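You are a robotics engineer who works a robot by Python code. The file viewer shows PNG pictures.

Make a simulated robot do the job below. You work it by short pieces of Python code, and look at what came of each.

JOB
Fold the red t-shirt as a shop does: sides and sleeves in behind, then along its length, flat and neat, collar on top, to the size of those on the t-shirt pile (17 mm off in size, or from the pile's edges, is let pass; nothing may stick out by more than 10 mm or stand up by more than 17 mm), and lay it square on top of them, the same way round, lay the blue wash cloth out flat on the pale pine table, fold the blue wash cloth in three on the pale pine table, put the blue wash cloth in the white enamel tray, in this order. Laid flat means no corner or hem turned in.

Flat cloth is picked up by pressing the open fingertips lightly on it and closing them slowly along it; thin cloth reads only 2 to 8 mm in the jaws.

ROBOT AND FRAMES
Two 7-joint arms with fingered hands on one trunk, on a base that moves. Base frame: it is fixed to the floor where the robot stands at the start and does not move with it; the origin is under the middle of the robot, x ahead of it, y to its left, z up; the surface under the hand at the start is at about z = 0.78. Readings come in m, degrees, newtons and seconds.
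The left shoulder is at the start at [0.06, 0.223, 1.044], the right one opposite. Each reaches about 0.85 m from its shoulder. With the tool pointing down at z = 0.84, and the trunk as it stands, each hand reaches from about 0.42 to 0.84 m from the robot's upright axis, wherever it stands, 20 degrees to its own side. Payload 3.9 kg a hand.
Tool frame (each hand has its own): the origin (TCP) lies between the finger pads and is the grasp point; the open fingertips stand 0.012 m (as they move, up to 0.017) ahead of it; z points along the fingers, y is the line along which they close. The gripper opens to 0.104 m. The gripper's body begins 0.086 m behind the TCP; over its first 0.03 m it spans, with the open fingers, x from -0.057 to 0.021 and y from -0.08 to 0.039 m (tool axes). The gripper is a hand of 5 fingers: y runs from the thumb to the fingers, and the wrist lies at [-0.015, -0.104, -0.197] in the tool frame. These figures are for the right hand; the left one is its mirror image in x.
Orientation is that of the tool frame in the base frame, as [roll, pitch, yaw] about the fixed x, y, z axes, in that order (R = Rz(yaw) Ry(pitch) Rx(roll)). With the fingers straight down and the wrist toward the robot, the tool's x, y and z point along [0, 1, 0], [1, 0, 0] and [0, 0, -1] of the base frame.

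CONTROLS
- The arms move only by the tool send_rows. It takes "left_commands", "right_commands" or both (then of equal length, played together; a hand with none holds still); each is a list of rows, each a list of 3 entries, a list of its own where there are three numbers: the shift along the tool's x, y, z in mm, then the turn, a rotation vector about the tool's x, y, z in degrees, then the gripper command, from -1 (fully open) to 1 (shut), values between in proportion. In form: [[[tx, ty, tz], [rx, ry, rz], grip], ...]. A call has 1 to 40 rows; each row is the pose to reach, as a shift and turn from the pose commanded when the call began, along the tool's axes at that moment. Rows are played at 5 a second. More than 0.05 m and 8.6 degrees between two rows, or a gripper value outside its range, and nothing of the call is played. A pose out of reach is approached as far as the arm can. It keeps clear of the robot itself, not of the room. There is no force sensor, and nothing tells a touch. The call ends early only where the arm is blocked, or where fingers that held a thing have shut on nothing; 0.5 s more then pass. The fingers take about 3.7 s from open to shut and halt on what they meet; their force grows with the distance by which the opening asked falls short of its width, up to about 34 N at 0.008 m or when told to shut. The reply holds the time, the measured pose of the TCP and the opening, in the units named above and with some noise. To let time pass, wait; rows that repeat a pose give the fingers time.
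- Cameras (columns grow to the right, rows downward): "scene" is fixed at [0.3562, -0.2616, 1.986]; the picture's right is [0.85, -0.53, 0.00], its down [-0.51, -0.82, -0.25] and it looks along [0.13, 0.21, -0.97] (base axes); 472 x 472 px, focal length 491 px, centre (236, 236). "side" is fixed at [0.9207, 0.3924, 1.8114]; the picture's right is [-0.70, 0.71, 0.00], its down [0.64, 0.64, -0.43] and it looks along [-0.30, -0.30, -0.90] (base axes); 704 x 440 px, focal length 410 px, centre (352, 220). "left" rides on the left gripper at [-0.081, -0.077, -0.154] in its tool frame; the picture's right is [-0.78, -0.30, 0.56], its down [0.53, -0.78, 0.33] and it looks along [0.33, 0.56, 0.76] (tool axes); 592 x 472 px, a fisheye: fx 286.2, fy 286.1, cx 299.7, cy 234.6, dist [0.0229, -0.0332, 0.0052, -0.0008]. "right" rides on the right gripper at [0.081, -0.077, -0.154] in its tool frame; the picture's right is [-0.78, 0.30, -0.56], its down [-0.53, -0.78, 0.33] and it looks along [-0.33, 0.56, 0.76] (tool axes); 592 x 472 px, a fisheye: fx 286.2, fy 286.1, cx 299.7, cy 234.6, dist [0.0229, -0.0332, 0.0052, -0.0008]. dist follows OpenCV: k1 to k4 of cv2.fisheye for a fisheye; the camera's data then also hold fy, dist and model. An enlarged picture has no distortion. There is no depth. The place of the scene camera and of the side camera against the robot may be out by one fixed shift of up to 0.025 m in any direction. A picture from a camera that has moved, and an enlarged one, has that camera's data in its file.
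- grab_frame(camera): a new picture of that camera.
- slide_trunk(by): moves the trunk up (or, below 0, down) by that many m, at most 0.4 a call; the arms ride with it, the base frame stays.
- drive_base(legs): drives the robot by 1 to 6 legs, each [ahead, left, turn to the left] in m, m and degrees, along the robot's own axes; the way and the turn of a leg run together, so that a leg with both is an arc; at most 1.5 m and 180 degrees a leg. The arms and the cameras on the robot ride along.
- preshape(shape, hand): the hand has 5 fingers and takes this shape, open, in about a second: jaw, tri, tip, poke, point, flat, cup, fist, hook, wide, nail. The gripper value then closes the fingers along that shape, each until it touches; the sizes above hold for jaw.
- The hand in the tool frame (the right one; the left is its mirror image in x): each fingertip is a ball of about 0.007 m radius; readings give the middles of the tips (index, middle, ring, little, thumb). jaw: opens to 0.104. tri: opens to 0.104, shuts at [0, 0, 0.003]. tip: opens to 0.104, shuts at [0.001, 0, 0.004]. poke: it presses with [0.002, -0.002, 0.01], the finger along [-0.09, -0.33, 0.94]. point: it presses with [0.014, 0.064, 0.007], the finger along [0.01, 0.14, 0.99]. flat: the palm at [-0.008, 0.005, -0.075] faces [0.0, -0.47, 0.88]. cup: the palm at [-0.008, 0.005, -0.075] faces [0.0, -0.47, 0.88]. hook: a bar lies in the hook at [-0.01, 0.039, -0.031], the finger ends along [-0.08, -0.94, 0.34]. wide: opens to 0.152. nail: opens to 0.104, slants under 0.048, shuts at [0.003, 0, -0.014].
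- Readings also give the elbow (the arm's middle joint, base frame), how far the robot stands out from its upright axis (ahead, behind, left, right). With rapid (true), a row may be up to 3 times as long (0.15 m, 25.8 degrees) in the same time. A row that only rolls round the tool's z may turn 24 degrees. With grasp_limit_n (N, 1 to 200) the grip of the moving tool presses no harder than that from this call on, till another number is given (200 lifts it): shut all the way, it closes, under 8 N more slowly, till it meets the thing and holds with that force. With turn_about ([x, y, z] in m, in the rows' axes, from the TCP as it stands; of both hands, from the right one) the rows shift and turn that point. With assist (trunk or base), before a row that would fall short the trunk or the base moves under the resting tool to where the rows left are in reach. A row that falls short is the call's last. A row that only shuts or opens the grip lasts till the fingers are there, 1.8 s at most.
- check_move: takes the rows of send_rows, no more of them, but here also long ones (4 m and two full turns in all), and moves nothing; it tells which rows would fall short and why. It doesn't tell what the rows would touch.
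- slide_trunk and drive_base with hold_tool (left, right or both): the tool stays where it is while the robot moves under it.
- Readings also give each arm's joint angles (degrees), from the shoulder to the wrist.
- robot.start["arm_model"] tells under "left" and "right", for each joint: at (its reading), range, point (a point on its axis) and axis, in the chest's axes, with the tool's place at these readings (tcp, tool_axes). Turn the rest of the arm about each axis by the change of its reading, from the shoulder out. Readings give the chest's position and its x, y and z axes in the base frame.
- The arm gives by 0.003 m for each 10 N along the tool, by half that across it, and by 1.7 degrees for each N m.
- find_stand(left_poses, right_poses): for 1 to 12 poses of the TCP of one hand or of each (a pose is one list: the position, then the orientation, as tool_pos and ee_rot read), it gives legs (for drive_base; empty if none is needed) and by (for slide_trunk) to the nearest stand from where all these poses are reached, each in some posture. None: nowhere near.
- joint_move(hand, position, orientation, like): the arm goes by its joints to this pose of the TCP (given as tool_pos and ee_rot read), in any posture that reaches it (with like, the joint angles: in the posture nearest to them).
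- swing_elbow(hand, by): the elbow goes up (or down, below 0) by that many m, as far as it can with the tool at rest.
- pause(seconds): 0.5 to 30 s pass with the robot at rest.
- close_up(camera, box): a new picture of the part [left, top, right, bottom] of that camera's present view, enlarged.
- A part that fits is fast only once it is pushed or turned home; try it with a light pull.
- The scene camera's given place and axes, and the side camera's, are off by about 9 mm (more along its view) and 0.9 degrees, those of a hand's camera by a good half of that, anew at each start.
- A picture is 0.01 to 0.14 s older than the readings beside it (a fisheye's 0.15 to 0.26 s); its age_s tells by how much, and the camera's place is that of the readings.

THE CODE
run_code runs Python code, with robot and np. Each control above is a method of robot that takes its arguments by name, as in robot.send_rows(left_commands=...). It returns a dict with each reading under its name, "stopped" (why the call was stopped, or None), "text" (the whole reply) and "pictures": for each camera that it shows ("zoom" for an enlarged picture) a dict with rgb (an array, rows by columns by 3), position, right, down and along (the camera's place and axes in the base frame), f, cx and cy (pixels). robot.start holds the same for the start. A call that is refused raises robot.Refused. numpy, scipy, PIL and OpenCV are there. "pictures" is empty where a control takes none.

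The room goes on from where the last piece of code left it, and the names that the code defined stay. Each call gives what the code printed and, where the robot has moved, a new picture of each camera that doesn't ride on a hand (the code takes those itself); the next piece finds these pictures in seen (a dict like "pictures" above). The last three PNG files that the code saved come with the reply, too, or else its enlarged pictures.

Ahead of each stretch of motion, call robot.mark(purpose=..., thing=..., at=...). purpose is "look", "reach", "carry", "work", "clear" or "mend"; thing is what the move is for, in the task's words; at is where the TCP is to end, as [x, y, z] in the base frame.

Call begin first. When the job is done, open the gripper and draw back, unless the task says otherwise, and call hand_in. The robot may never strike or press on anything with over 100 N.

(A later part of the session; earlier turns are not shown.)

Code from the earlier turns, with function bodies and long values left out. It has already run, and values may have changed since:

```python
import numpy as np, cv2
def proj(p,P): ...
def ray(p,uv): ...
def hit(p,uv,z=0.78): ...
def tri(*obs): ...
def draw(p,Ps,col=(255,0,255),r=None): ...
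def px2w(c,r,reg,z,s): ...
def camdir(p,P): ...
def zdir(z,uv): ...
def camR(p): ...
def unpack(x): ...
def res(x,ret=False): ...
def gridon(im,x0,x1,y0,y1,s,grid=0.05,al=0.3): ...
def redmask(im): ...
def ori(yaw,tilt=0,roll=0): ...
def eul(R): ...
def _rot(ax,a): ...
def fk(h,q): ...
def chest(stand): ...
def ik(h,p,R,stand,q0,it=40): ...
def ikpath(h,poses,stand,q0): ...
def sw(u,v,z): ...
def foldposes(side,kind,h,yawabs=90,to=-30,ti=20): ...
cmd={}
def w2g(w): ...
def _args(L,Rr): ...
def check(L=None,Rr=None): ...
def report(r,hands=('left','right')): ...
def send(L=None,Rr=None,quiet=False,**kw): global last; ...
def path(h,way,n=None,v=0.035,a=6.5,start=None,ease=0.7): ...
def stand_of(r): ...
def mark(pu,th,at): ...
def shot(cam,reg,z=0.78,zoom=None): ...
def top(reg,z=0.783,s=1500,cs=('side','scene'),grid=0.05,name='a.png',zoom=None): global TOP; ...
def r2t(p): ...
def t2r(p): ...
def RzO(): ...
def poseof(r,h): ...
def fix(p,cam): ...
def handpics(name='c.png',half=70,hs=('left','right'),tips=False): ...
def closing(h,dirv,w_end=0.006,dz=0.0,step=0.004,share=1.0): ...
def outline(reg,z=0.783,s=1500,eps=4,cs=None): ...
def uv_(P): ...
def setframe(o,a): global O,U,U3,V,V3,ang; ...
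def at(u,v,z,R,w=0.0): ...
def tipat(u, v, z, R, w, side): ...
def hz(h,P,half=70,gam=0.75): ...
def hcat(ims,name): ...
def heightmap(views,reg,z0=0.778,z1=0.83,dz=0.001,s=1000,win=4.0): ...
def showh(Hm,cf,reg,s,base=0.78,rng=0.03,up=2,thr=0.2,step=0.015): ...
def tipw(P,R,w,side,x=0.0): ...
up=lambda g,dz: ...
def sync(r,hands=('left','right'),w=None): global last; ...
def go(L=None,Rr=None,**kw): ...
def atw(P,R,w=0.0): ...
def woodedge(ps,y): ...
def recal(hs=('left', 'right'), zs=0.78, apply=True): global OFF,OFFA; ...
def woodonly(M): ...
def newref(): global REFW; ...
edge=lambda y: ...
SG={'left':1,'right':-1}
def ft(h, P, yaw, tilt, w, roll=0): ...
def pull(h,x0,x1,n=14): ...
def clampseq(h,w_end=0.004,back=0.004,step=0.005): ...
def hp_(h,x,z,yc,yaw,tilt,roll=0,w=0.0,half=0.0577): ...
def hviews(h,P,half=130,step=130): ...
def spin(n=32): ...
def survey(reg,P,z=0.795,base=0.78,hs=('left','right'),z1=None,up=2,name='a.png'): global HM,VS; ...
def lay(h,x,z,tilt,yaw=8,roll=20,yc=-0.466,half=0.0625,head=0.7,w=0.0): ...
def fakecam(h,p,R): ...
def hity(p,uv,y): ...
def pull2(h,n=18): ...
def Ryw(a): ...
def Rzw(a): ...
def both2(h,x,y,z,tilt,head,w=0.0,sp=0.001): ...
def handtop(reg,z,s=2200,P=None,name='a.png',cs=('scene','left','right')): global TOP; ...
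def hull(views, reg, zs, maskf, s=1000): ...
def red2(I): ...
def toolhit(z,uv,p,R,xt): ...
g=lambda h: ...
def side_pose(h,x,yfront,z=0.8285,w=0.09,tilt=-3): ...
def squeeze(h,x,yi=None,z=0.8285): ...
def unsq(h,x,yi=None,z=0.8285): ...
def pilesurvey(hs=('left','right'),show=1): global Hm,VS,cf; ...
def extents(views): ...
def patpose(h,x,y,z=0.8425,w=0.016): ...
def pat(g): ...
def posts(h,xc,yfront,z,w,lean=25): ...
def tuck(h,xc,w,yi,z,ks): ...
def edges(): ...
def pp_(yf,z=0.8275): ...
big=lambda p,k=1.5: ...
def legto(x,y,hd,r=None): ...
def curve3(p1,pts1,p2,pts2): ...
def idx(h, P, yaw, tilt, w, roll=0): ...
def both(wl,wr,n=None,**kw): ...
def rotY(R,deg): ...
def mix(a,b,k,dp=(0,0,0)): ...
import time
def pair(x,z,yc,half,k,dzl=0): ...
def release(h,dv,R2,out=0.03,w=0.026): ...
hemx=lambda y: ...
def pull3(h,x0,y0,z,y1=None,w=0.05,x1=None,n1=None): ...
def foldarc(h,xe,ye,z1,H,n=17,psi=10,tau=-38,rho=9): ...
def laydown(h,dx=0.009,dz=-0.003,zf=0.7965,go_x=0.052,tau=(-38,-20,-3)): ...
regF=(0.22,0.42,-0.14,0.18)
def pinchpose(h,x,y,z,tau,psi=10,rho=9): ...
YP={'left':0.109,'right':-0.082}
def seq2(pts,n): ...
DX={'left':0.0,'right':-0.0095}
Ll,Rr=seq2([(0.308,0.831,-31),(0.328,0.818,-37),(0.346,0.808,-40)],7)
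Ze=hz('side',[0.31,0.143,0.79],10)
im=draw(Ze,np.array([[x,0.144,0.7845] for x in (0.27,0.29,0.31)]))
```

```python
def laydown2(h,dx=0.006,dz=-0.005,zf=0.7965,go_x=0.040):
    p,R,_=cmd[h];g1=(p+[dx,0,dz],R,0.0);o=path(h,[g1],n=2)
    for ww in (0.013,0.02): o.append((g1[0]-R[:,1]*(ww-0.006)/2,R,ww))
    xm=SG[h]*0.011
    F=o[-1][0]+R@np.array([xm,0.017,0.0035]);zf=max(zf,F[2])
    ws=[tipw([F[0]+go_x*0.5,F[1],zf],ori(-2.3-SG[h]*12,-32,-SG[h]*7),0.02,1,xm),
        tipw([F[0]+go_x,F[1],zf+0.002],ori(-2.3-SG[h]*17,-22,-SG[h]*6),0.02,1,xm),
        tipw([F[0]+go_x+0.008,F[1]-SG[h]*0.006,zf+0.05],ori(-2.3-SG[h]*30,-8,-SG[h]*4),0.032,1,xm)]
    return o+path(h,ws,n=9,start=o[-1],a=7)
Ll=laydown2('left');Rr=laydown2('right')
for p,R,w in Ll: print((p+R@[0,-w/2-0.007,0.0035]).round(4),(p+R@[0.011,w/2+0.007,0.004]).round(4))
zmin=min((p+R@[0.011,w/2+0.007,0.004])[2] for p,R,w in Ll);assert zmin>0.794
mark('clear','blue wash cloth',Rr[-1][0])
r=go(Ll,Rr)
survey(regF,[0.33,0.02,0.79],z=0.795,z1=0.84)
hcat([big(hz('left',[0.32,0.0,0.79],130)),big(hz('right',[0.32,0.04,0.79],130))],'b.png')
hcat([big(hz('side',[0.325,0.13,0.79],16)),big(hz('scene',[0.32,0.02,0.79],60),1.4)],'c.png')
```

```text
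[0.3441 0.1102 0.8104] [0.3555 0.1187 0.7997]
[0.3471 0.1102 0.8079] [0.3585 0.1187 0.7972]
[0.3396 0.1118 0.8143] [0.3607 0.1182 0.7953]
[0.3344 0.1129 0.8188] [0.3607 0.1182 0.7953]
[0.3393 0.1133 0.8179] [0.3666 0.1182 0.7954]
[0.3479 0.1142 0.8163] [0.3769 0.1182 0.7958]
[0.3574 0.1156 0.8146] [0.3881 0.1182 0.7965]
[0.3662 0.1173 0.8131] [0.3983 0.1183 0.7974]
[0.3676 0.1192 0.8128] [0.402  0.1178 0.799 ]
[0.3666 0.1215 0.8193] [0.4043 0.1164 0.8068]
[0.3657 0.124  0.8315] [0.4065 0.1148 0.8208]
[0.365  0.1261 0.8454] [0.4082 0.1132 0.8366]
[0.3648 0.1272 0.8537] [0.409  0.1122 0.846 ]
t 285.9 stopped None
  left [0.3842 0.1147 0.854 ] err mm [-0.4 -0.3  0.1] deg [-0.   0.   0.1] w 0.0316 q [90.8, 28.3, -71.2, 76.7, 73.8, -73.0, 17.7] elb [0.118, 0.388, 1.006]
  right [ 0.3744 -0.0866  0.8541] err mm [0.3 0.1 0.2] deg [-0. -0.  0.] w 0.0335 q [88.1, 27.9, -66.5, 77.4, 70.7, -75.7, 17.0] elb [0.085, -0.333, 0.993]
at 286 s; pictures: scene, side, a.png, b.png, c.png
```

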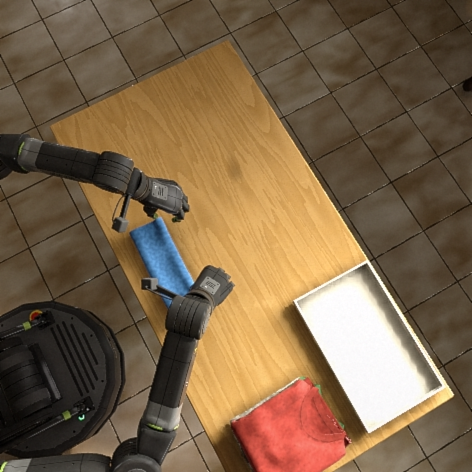

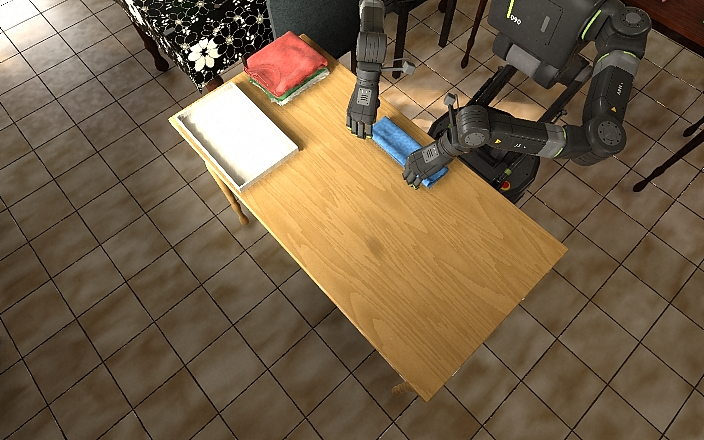

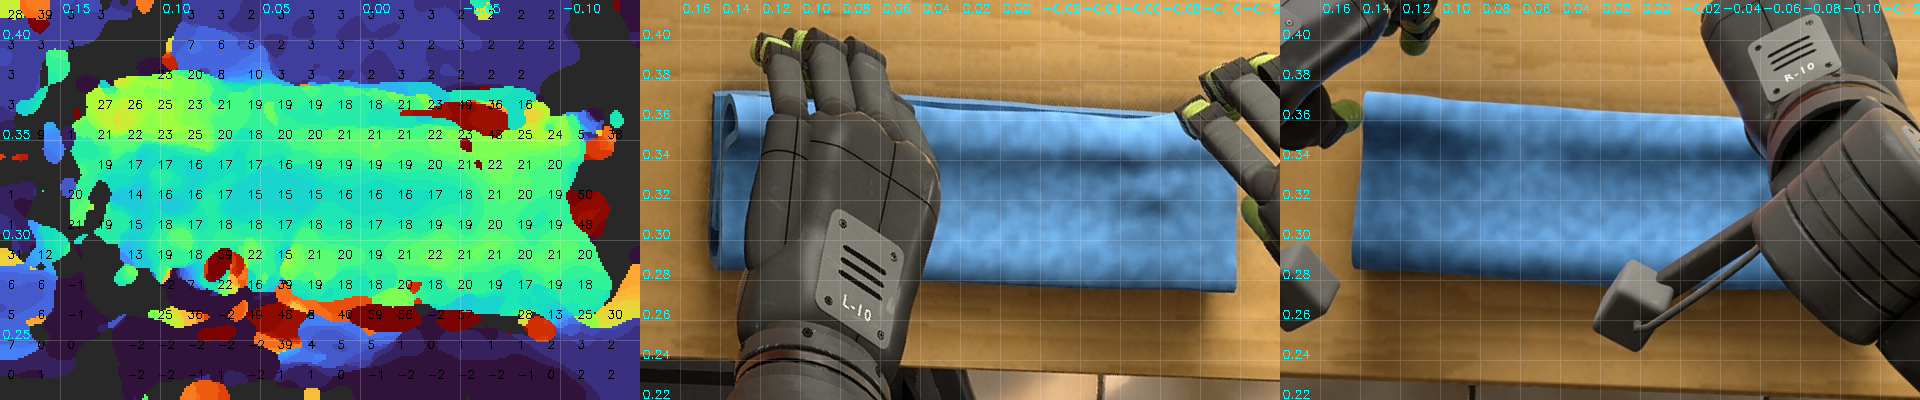

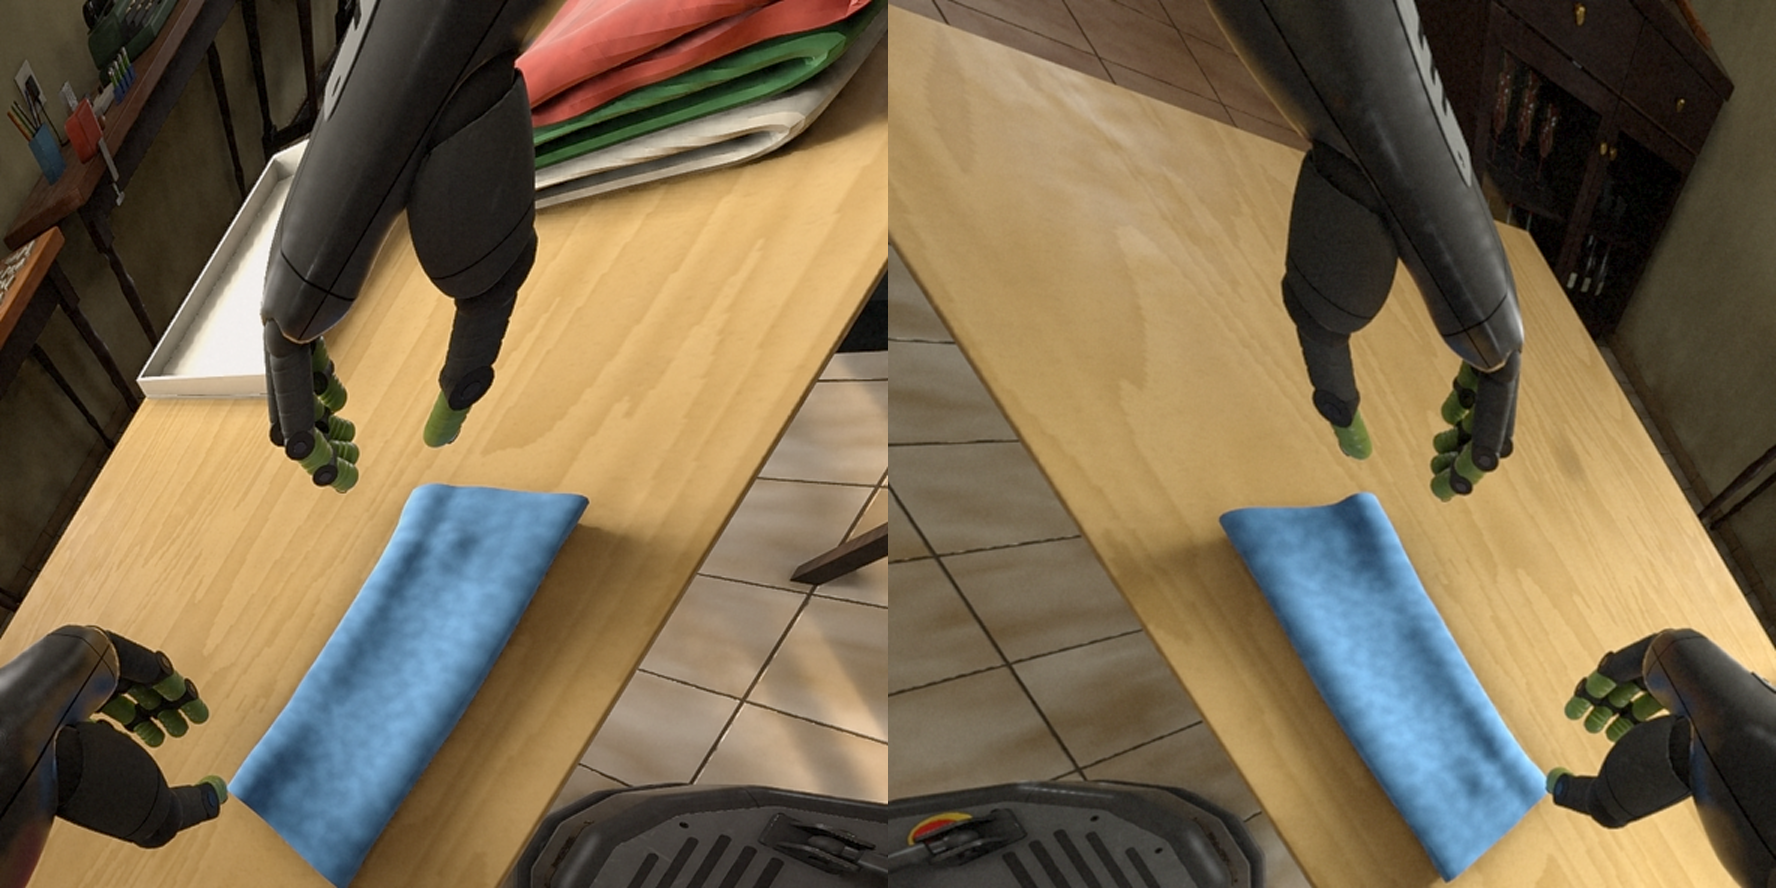

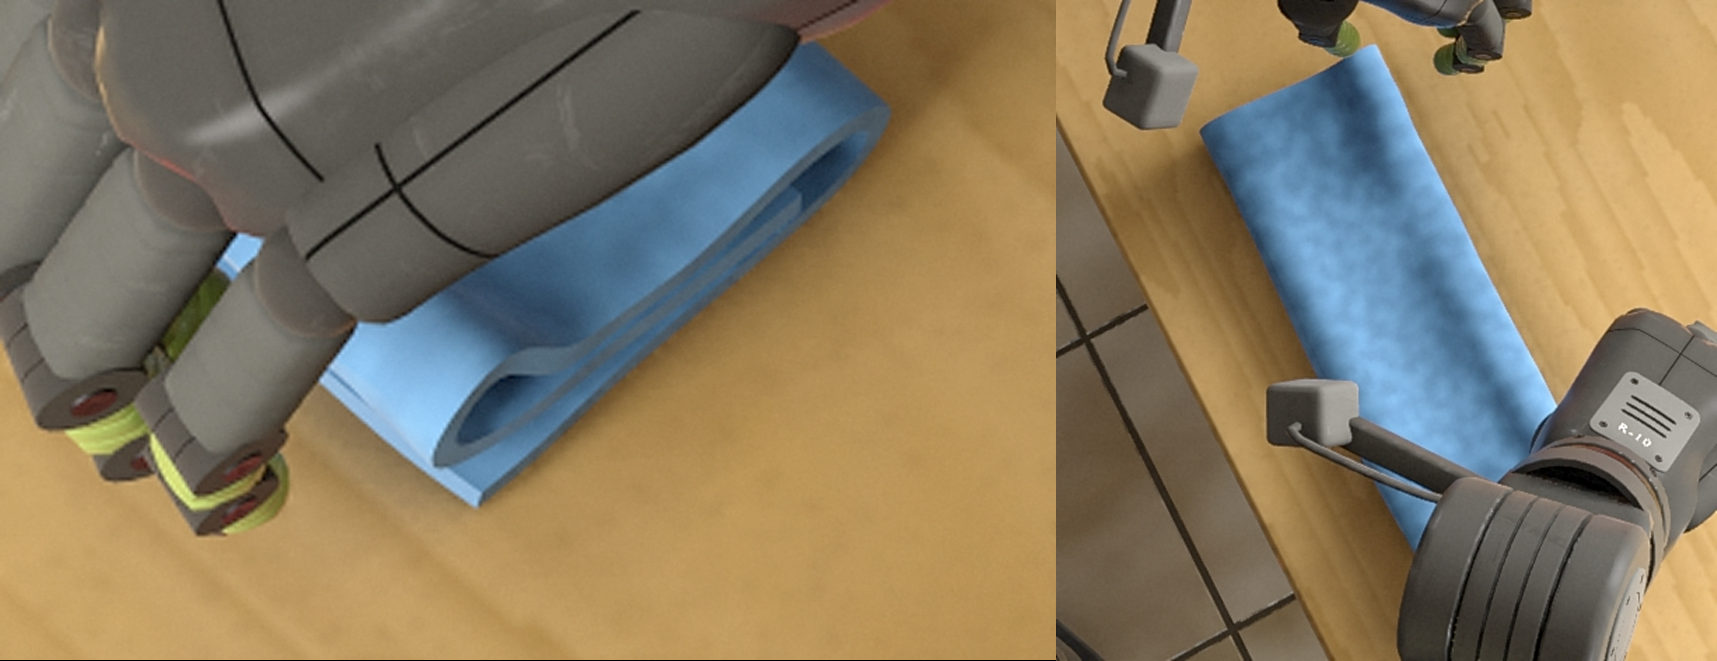

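```python
Ze=hz('side',[0.325,0.13,0.79],16)
def hity(p,uv,y):
    o,d_=ray(p,uv);return o+d_*(y-o[1])/d_[1]
for nm,uv,y in(('loop top',(508,350),0.139),('loop tip',(434,463),0.138),('mid top',(660,280),0.141),('hinge top',(850,120),0.143),('hinge tip',(889,115),0.143),('flap hem',(797,200),0.142),('bottom corner',(482,497),0.141)):
    print(nm,hity(Ze,(uv[0]/1.5,uv[1]/1.5),y).round(4))
Ts=hz('side',[0.64,-0.39,0.80],70);Tc=hz('scene',[0.64,-0.39,0.80],100)
hcat([big(Ts),big(Tc,1.4)],'a.png')
```

```text
loop top [0.3705 0.139  0.8272]
loop tip [0.3794 0.138  0.8071]
mid top [0.3362 0.141  0.8071]
hinge top [0.2985 0.143  0.8073]
hinge tip [0.2861 0.143  0.7945]
flap hem [0.3037 0.142  0.7914]
bottom corner [0.3682 0.141  0.7877]
at 286 s; pictures: a.png
```

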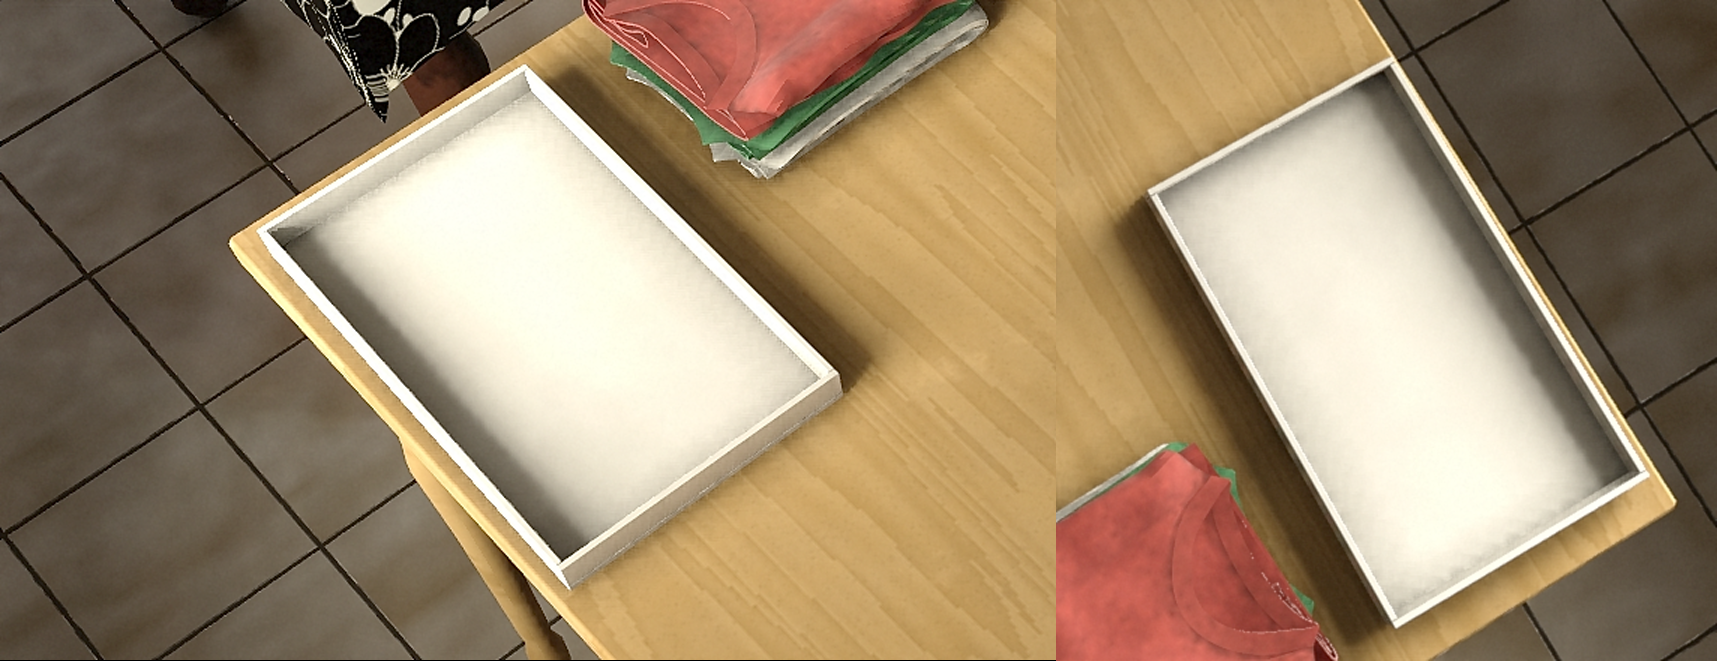

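```python
cs_=[((527,66),(1395,628)),((839,373),(1148,192)),((565,570),(1393,60)),((258,231),(1648,475))]
TR=np.array([tri((Ts,(a[0]/1.5,a[1]/1.5)),(Tc,((b[0]-1056)/1.4,b[1]/1.4)))[0] for a,b in cs_]);print(TR.round(4))
Zr=hz('right',[0.335,0.135,0.795],32);Zl=hz('left',[0.335,-0.11,0.795],32)
hcat([big(Zr),big(Zl)],'a.png');hcat([big(Ze)],'b.png')
```

```text
[[ 0.5251 -0.5532  0.8026]
 [ 0.5431 -0.2155  0.8039]
 [ 0.751  -0.2274  0.8024]
 [ 0.7341 -0.5635  0.8042]]
at 286 s; pictures: a.png, b.png
```

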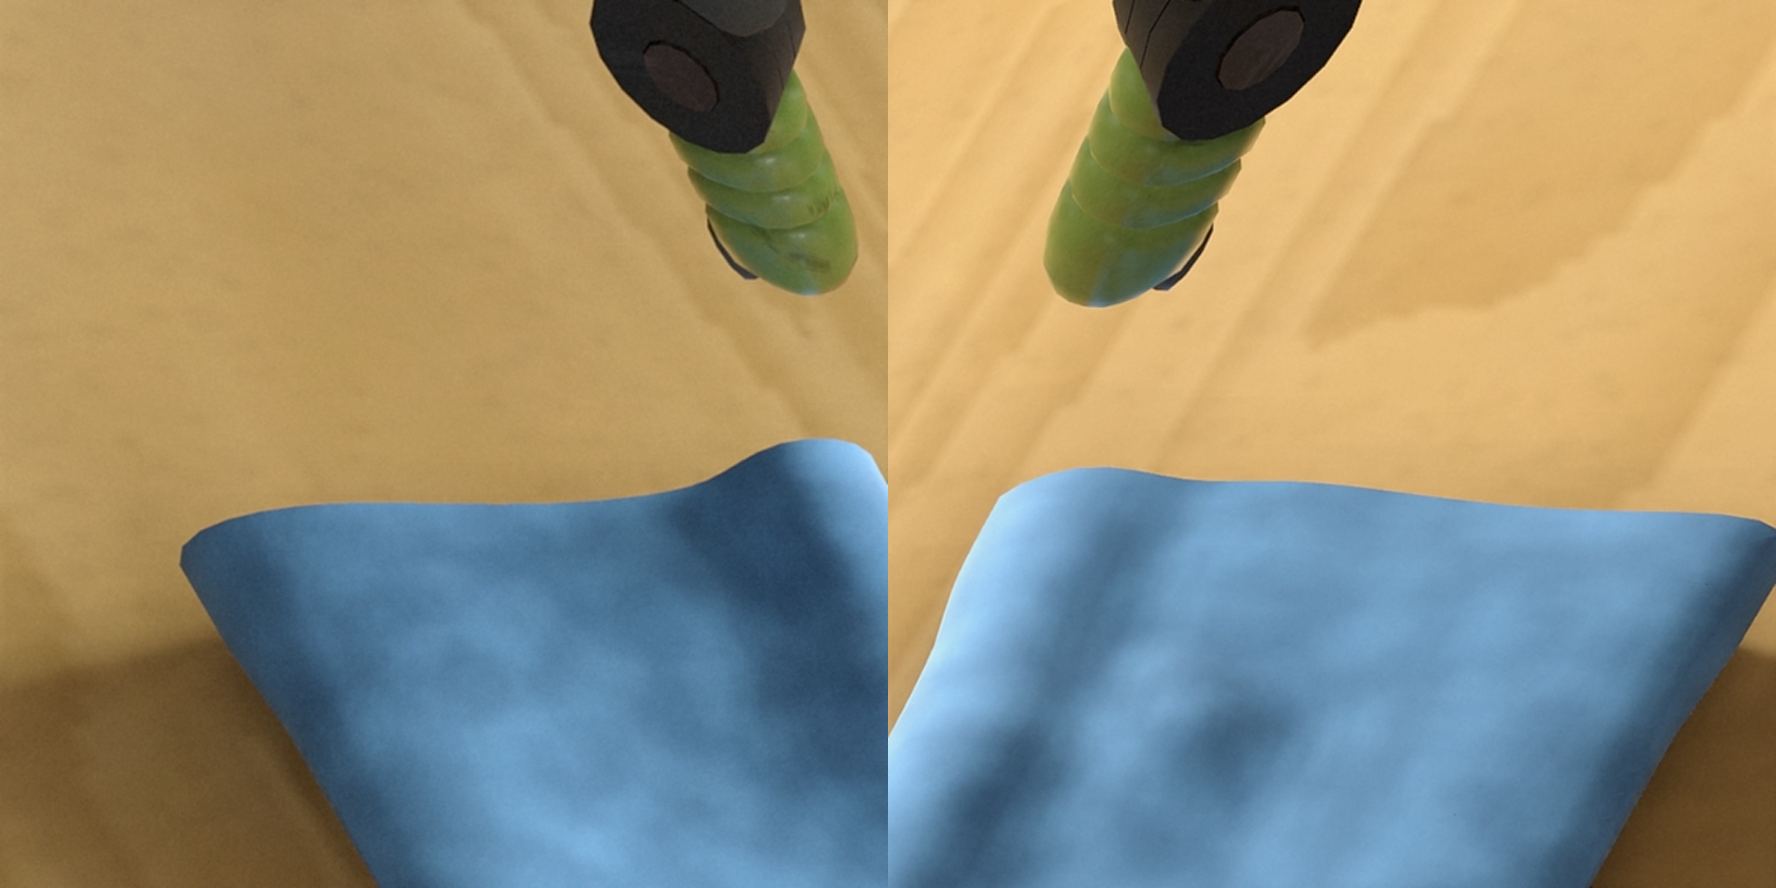

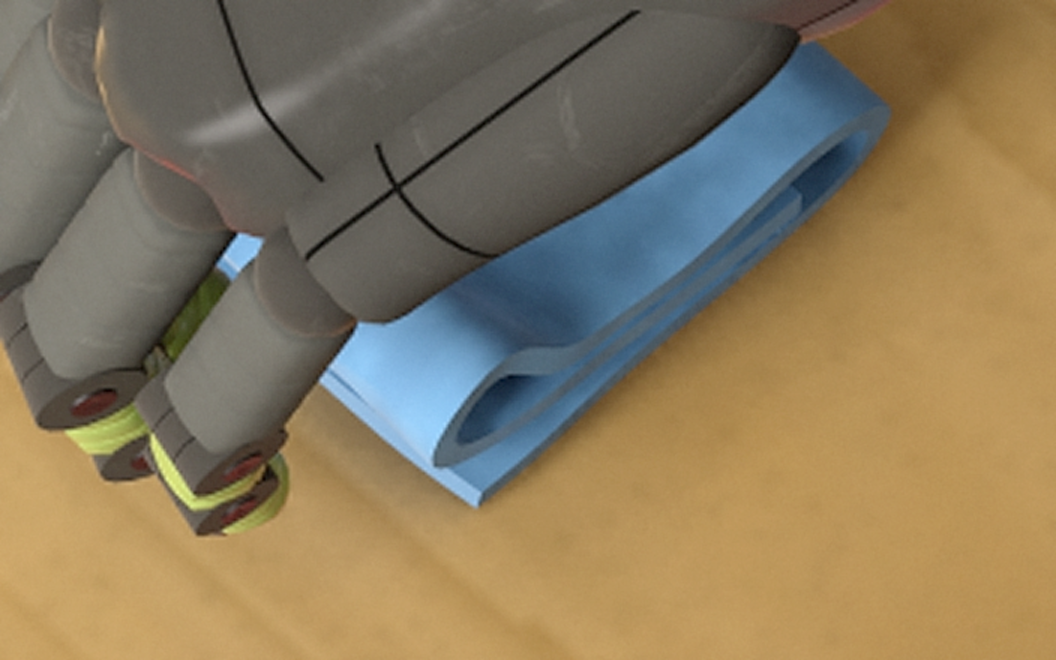

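```python
outR=np.array([(182,555),(220,522),(300,505),(400,503),(520,503),(620,498),(700,483),(750,456),(810,438),(850,441),(872,456),(885,482)])/1.5
outS=np.array([(889,112),(875,104),(845,122),(800,160),(740,220),(660,282),(590,336),(550,348),(510,351),(480,378),(450,420),(434,460)])/1.5
print(curve3(Zr,outR,Ze,outS).round(4))
```

```text
[[0.2891 0.1411 0.7978]
 [0.2948 0.1416 0.8019]
 [0.3036 0.1413 0.803 ]
 [0.3142 0.1409 0.801 ]
 [0.3278 0.1395 0.799 ]
 [0.3402 0.1381 0.7983]
 [0.3509 0.1361 0.8011]
 [0.358  0.1345 0.8068]
 [0.367  0.1344 0.8086]
 [0.3734 0.1353 0.8054]
 [0.3763 0.1359 0.8013]
 [0.3759 0.1343 0.7985]]
at 286 s; pictures: none, as the robot has not moved
```

```python
PT={'left':[0.3645,0.112,0.7995],'right':[0.3535,-0.085,0.7995]};RW={}
FX={'left':0.2855,'right':0.2755};YH={'left':0.108,'right':-0.082}
for h in PT:
    g0=ft(h,PT[h],12,-16,0.04,8)
    a_=path(h,[up(g0,0.022),g0],n=6)
    b_=path(h,[up(g0,0.022),ft(h,[FX[h]+0.047,YH[h],0.838],35,-8,0.066,3)],n=7,start=g0)
    RW[h]=a_+b_
mark('work','blue wash cloth',PT['right'])
r=go(RW['left'],RW['right'])
time.sleep(2.5)
survey(regF,[0.33,0.02,0.79],z=0.795,z1=0.84)
Zr=hz('right',[0.335,0.135,0.795],32);Zl=hz('left',[0.335,-0.11,0.795],32)
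hcat([big(Zr),big(Zl)],'b.png')
Zb=hz('scene',[-0.1,0.0,0.2],130);Zb2=hz('side',[0.0,-0.35,0.3],130)
hcat([big(Zb,1.4),big(Zb2)],'c.png')
```

```text
t 289.1 stopped None
  left [0.2995 0.1296 0.8475] err mm [-0.5 -0.2  0.3] deg [-0.2 -0.  -0.1] w 0.0647 q [87.4, 39.3, -70.9, 99.6, 73.2, -74.5, 24.1] elb [0.087, 0.444, 0.996]
  right [ 0.2878 -0.101   0.8466] err mm [-0.6  0.1 -0.6] deg [ 0.1 -0.1  0.1] w 0.0644 q [83.7, 39.7, -65.9, 100.5, 71.4, -77.2, 22.8] elb [0.045, -0.39, 0.981]
at 289 s; pictures: scene, side, a.png, b.png, c.png
```

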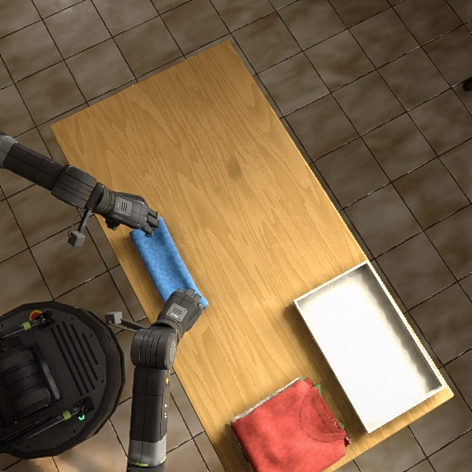

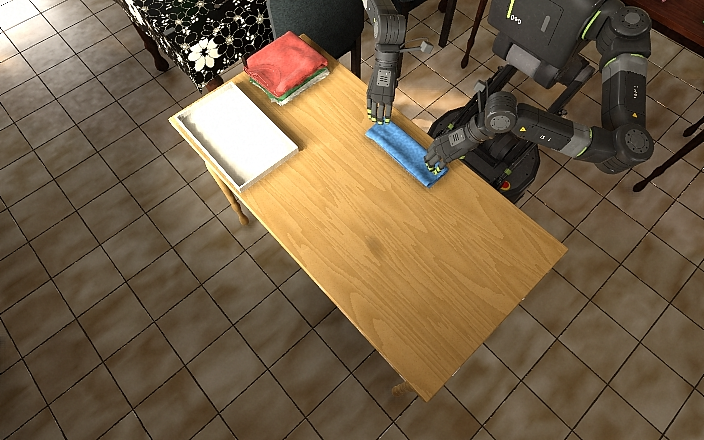

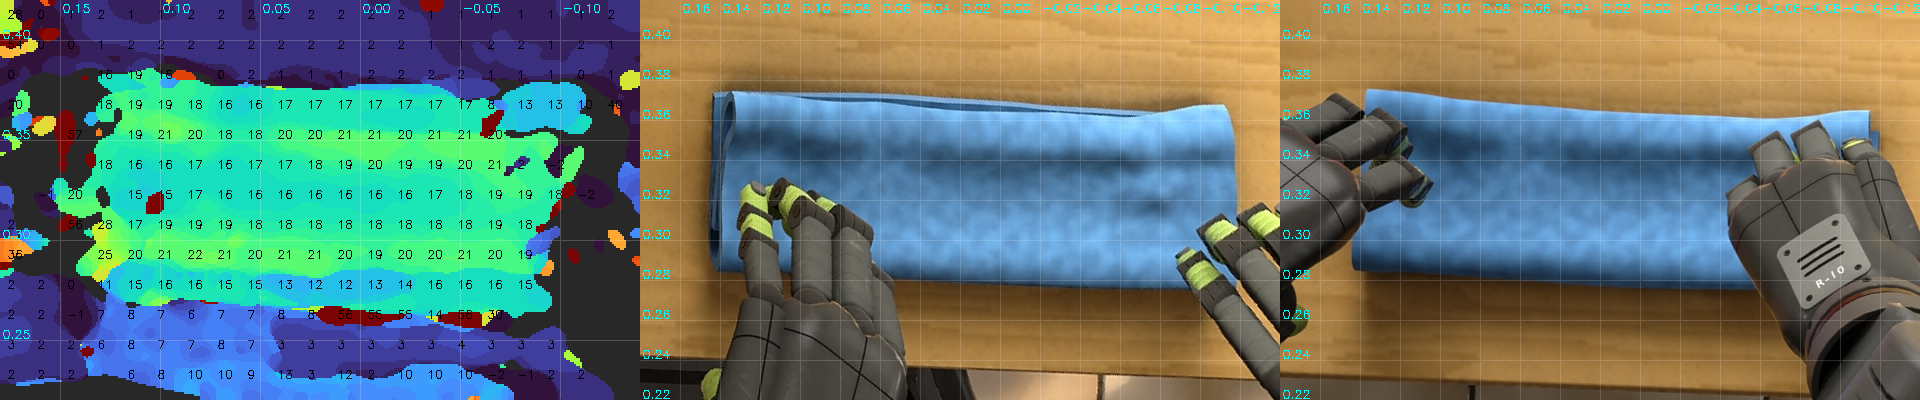

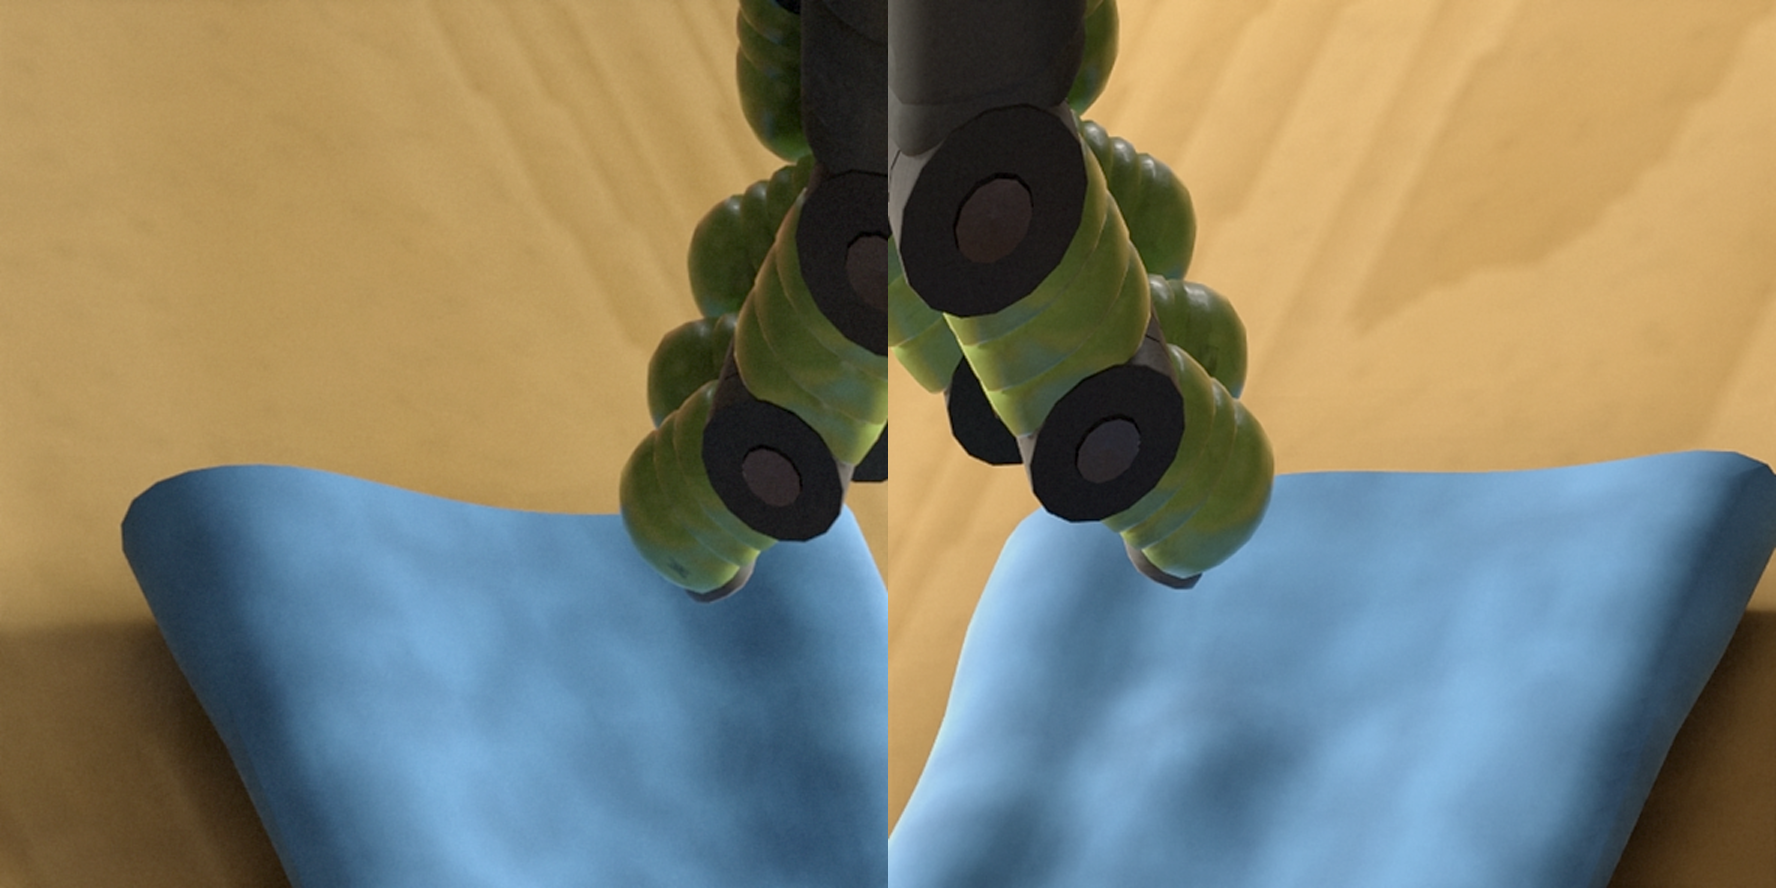

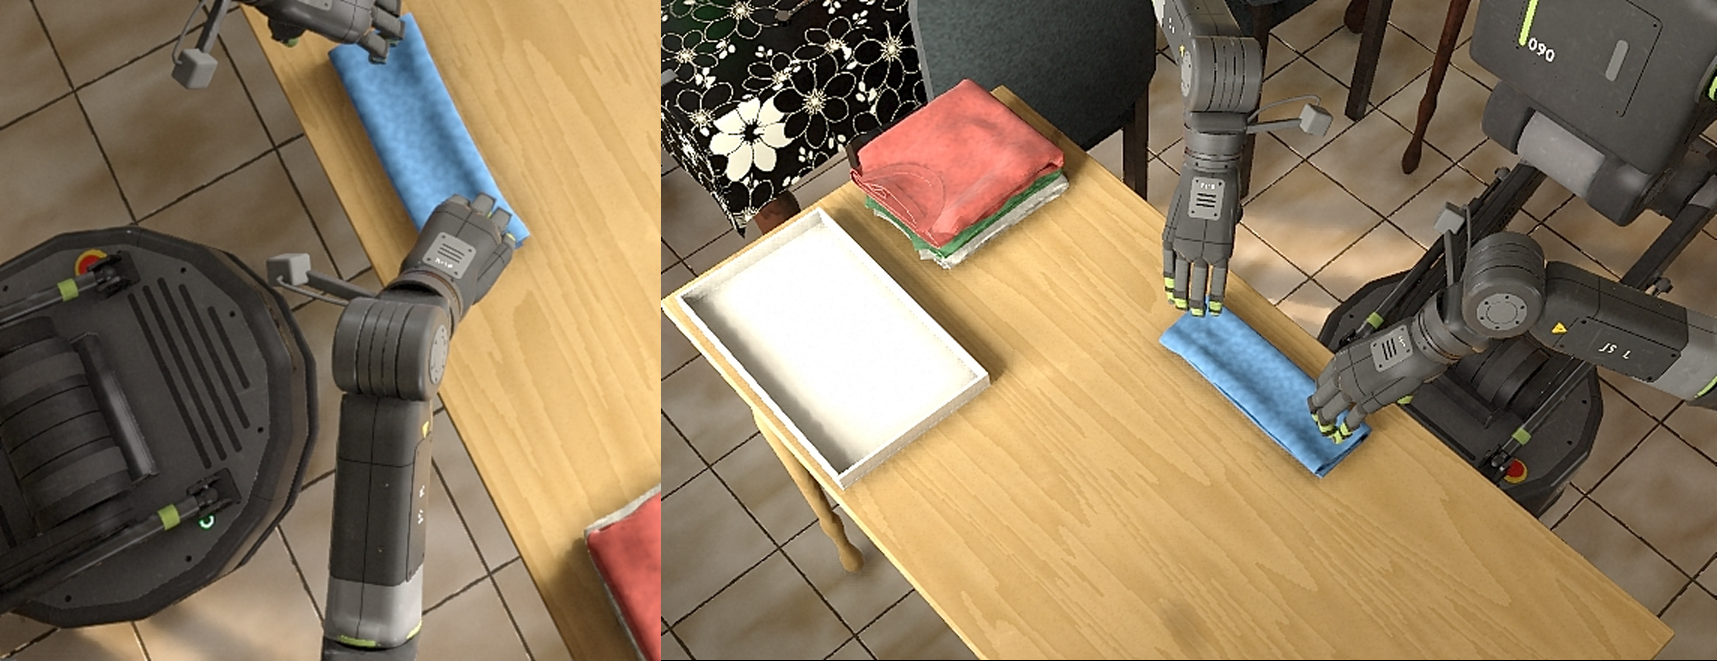

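```python
r=robot.pause(seconds=2.0);last=r
bx,by,bh=r['robot x, y, heading']
for z in (0.05,0.15,0.25):
    print(z,[(hit(Zb,(u/1.4,v/1.4),z)[:2]-[bx,by]).round(2).tolist() for u,v in[(318,430),(305,325),(268,285),(215,245),(125,228),(278,525),(215,585),(140,622),(60,625)]])
print('far right leg foot',hit(Zb2,((853-660)/1.5,570/1.5),0.0).round(3))
print('chair legs',hit(Zb2,((1358-660)/1.5,118/1.5),0).round(2))
def trayposes(xp,tau):
    o={}
    for h in YH:
        y=-0.39+SG[h]*0.095;x=xp+0.052*SG[h]*0.095
        R=ori(-3-SG[h]*10,tau,-SG[h]*9);o[h]=(np.array([x,y,0.812]),R)
    return o
for stand in[(-0.05,-0.27,-10),(-0.07,-0.28,-9),(-0.03,-0.24,-12),(0.0,-0.2,-15)]:
    for xp,tau in((0.63,-20),(0.63,-30),(0.65,-20)):
        o=trayposes(xp,tau);res=[]
        for h in YH:
            e=ikpath(h,[o[h]],stand,r[h+'_joint angles'])[0];res.append((round(e[0],4),round(e[3][3]),e[2].round(2).tolist()))
        print(stand,xp,tau,res)
```

```text
0.05 [[0.21, -0.15], [0.26, -0.01], [0.24, 0.07], [0.2, 0.17], [0.1, 0.27], [0.1, -0.24], [-0.02, -0.27], [-0.13, -0.25], [-0.23, -0.2]]
0.15 [[0.23, -0.16], [0.28, -0.02], [0.26, 0.05], [0.22, 0.15], [0.12, 0.24], [0.12, -0.24], [0.01, -0.27], [-0.1, -0.26], [-0.19, -0.2]]
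0.25 [[0.25, -0.17], [0.3, -0.04], [0.28, 0.04], [0.24, 0.12], [0.15, 0.21], [0.15, -0.25], [0.04, -0.27], [-0.06, -0.26], [-0.15, -0.21]]
far right leg foot [ 0.718 -0.557  0.   ]
chair legs [-0.87 -0.64 -0.  ]
(-0.05, -0.27, -10) 0.63 -20 [(np.float64(0.0), 48, [0.38, -0.06, 1.0]), (np.float64(0.0001), 22, [0.3, -0.56, 1.02])]
(-0.05, -0.27, -10) 0.63 -30 [(np.float64(0.0002), 17, [0.37, -0.14, 1.03]), (np.float64(0.0263), 18, [0.3, -0.5, 1.04])]
(-0.05, -0.27, -10) 0.65 -20 [(np.float64(0.0), 37, [0.38, -0.08, 1.01]), (np.float64(0.0131), 18, [0.3, -0.51, 1.04])]
(-0.07, -0.28, -9) 0.63 -20 [(np.float64(0.0), 36, [0.35, -0.09, 1.01]), (np.float64(0.0095), 18, [0.29, -0.51, 1.04])]
(-0.07, -0.28, -9) 0.63 -30 [(np.float64(0.0153), 18, [0.34, -0.17, 1.04]), (np.float64(0.0389), 18, [0.29, -0.51, 1.04])]
(-0.07, -0.28, -9) 0.65 -20 [(np.float64(0.0002), 13, [0.35, -0.15, 1.03]), (np.float64(0.026), 18, [0.29, -0.51, 1.04])]
(-0.03, -0.24, -12) 0.63 -20 [(np.float64(0.0001), 56, [0.4, -0.03, 1.0]), (np.float64(0.0001), 32, [0.3, -0.57, 1.01])]
(-0.03, -0.24, -12) 0.63 -30 [(np.float64(0.0), 35, [0.4, -0.08, 1.02]), (np.float64(0.0184), 18, [0.31, -0.49, 1.04])]
(-0.03, -0.24, -12) 0.65 -20 [(np.float64(0.0), 47, [0.4, -0.05, 1.0]), (np.float64(0.0038), 11, [0.31, -0.5, 1.04])]
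(0.0, -0.2, -15) 0.63 -20 [(np.float64(0.0), 66, [0.44, 0.0, 0.99]), (np.float64(0.0002), 41, [0.3, -0.57, 1.0])]
(0.0, -0.2, -15) 0.63 -30 [(np.float64(0.0), 50, [0.44, -0.03, 1.0]), (np.float64(0.0105), 17, [0.33, -0.47, 1.04])]
(0.0, -0.2, -15) 0.65 -20 [(np.float64(0.0), 59, [0.44, -0.01, 1.0]), (np.float64(0.0001), 25, [0.32, -0.53, 1.02])]
at 291 s; pictures: scene, side
```

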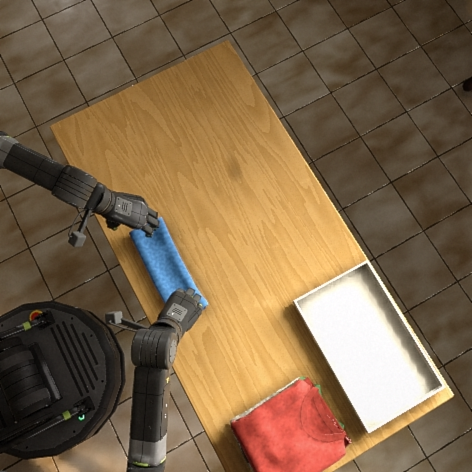

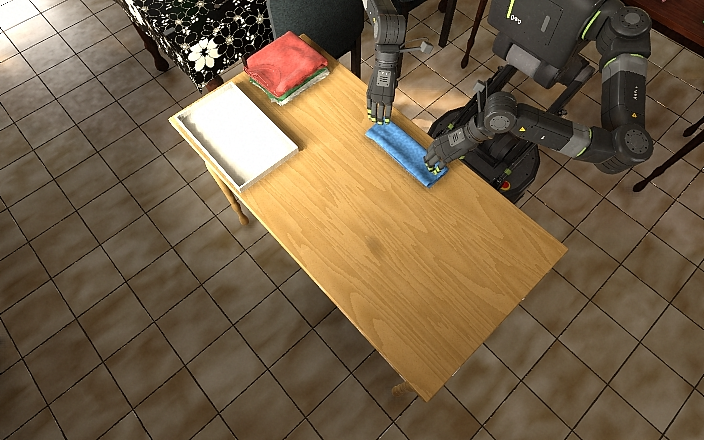

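```python
for stand in[(-0.015,-0.25,-3),(-0.015,-0.25,-6),(-0.025,-0.26,-3),(-0.015,-0.24,0)]:
    for xp,tau in((0.63,-30),(0.645,-25),(0.66,-20),(0.64,-35)):
        o=trayposes(xp,tau);res=[]
        for h in YH:
            e=ikpath(h,[o[h]],stand,r[h+'_joint angles'])[0];res.append((round(float(e[0]),4),round(e[3][3]),e[2].round(2).tolist()))
        print(stand,xp,tau,res)
Zt=hz('left',[0.543,-0.2155,0.795],25);Zt2=hz('side',[0.543,-0.2155,0.795],14);Zt3=hz('right',[0.6,-0.22,0.795],60)
hcat([big(Zt,1),big(Zt2,1),big(Zt3,1)],'a.png')
```

```text
(-0.015, -0.25, -3) 0.63 -30 [(0.0002, 12, [0.37, -0.13, 1.03]), (0.0001, 42, [0.34, -0.59, 1.01])]
(-0.015, -0.25, -3) 0.645 -25 [(0.0001, 22, [0.38, -0.11, 1.02]), (0.0001, 44, [0.34, -0.6, 1.0])]
(-0.015, -0.25, -3) 0.66 -20 [(0.0003, 28, [0.38, -0.09, 1.02]), (0.0001, 46, [0.34, -0.6, 1.0])]
(-0.015, -0.25, -3) 0.64 -35 [(0.0228, 18, [0.36, -0.15, 1.04]), (0.0003, 12, [0.36, -0.52, 1.03])]
(-0.015, -0.25, -6) 0.63 -30 [(0.0001, 30, [0.39, -0.09, 1.02]), (0.0001, 34, [0.34, -0.57, 1.01])]
(-0.015, -0.25, -6) 0.645 -25 [(0.0, 34, [0.4, -0.08, 1.02]), (0.0, 37, [0.33, -0.58, 1.01])]
(-0.015, -0.25, -6) 0.66 -20 [(0.0, 38, [0.4, -0.07, 1.01]), (0.0003, 40, [0.33, -0.59, 1.0])]
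(-0.015, -0.25, -6) 0.64 -35 [(0.0132, 18, [0.38, -0.16, 1.04]), (0.0097, 18, [0.35, -0.49, 1.04])]
(-0.025, -0.26, -3) 0.63 -30 [(0.005, 12, [0.36, -0.16, 1.04]), (0.0, 36, [0.34, -0.58, 1.01])]
(-0.025, -0.26, -3) 0.645 -25 [(0.0007, 7, [0.36, -0.15, 1.04]), (0.0003, 39, [0.34, -0.59, 1.01])]
(-0.025, -0.26, -3) 0.66 -20 [(0.0002, 20, [0.37, -0.11, 1.02]), (0.0002, 41, [0.33, -0.6, 1.0])]
(-0.025, -0.26, -3) 0.64 -35 [(0.0276, 18, [0.36, -0.16, 1.04]), (0.0128, 16, [0.35, -0.49, 1.04])]
(-0.015, -0.24, 0) 0.63 -30 [(0.0132, 18, [0.35, -0.15, 1.04]), (0.0, 48, [0.34, -0.6, 1.0])]
(-0.015, -0.24, 0) 0.645 -25 [(0.0096, 18, [0.35, -0.15, 1.04]), (0.0, 50, [0.34, -0.61, 1.0])]
(-0.015, -0.24, 0) 0.66 -20 [(0.0052, 12, [0.35, -0.14, 1.04]), (0.0, 52, [0.34, -0.61, 0.99])]
(-0.015, -0.24, 0) 0.64 -35 [(0.0352, 18, [0.35, -0.14, 1.04]), (0.0002, 29, [0.36, -0.55, 1.02])]
at 291 s; pictures: a.png
```

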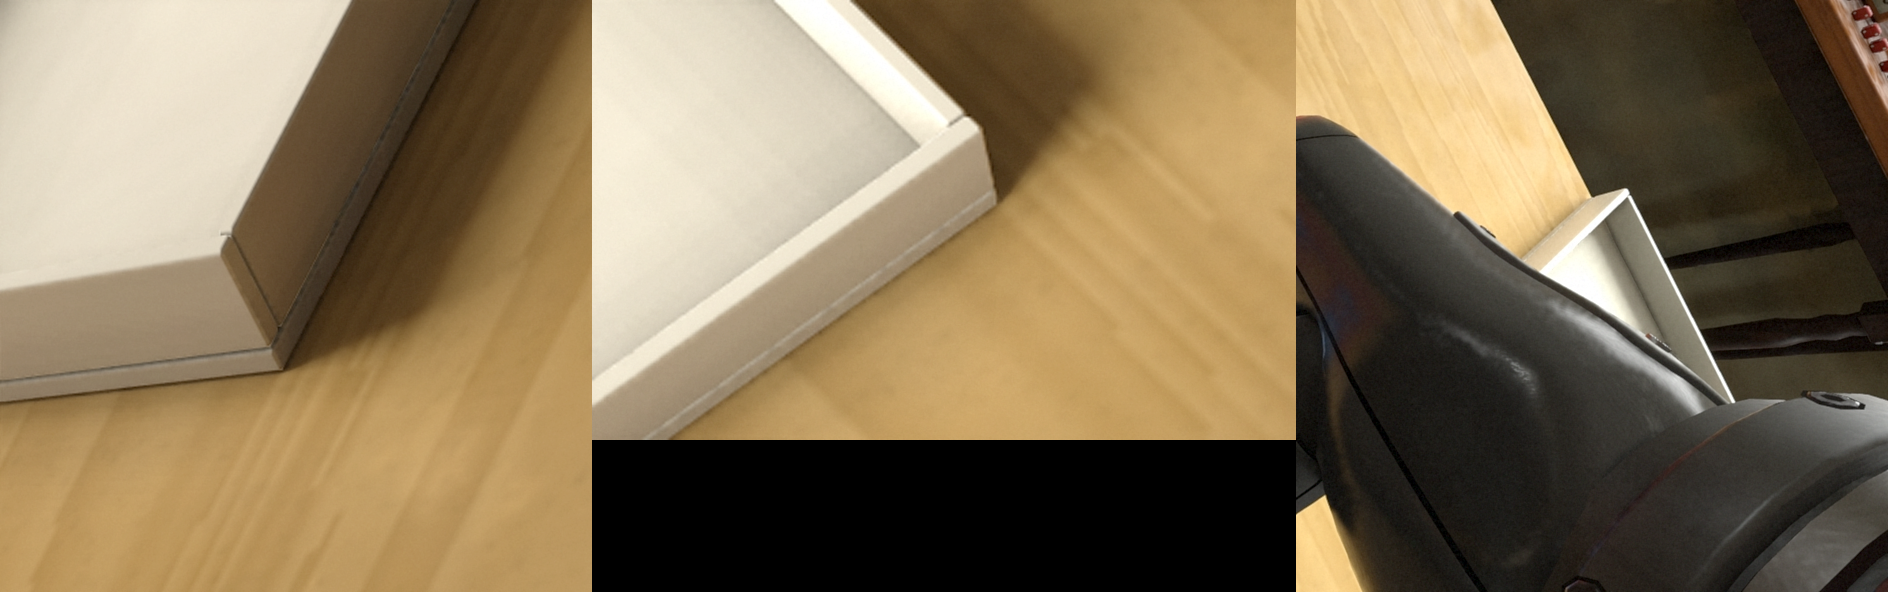

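```python
print('top',tri((Zt,(220,251)),(Zt2,(980-592,128))),'bottom',tri((Zt,(283,371)),(Zt2,(997-592,204))),'floor',tri((Zt,(272,347)),(Zt2,(993-592,192))))
ZP=0.7985;RW={}
for h in YH:
    x0=FX[h]+0.047
    g0=ft(h,[x0,YH[h],ZP],35,-6,0.066,3)
    RW[h]=path(h,[up(g0,0.010),g0],n=4)+pull3(h,x0,YH[h],ZP,w=0.066,n1=4)
for p,R,w in RW['left']: print((p+R@[0,-w/2-0.007,0.0035]).round(4),(p+R@[0.0025,w/2+0.007,0.004]).round(4))
check(RW['left'],RW['right'])
```

```text
top (array([ 0.54468348, -0.21287632,  0.80606973]), [0.0012, 0.0012]) bottom (array([ 0.54457743, -0.21285593,  0.78147893]), [0.0012, 0.0012]) floor (array([ 0.54480294, -0.21306809,  0.78601565]), [0.0008, 0.0008])
[0.2679 0.1541 0.8405] [0.3324 0.108  0.8294]
[0.2677 0.1542 0.8279] [0.3324 0.108  0.818 ]
[0.2677 0.1542 0.8154] [0.3324 0.108  0.8064]
[0.2677 0.1542 0.807 ] [0.3324 0.108  0.798 ]
[0.2581 0.1542 0.807 ] [0.3229 0.108  0.798 ]
[0.2447 0.1542 0.807 ] [0.3095 0.108  0.798 ]
[0.2275 0.1542 0.807 ] [0.2922 0.108  0.798 ]
[0.2064 0.1542 0.807 ] [0.2712 0.108  0.798 ]
[0.1972 0.1527 0.7977] [0.2636 0.108  0.798 ]
[0.1896 0.1505 0.7884] [0.2567 0.1079 0.798 ]
[0.1838 0.1478 0.7792] [0.2506 0.1079 0.798 ]
[0.1797 0.1445 0.7703] [0.2452 0.1079 0.798 ]
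[0.1774 0.1409 0.7618] [0.2407 0.1079 0.7981]
[0.177  0.1369 0.7538] [0.237  0.1079 0.7981]
[0.1784 0.1328 0.7464] [0.2342 0.1078 0.7981]
[0.1817 0.1285 0.7397] [0.2323 0.1078 0.7982]
[0.187  0.1243 0.7338] [0.2316 0.1078 0.7982]
every row is in reach
left fingertips at the last pose, as now bent (base frame): [[0.226, 0.1, 0.798], [0.233, 0.116, 0.798], [0.237, 0.133, 0.801], [0.234, 0.149, 0.806], [0.184, 0.125, 0.733]]
right fingertips at the last pose, as now bent (base frame): [[0.219, -0.073, 0.798], [0.223, -0.09, 0.799], [0.227, -0.106, 0.801], [0.223, -0.122, 0.81], [0.175, -0.094, 0.733]]
at 291 s; pictures: scene, side
```

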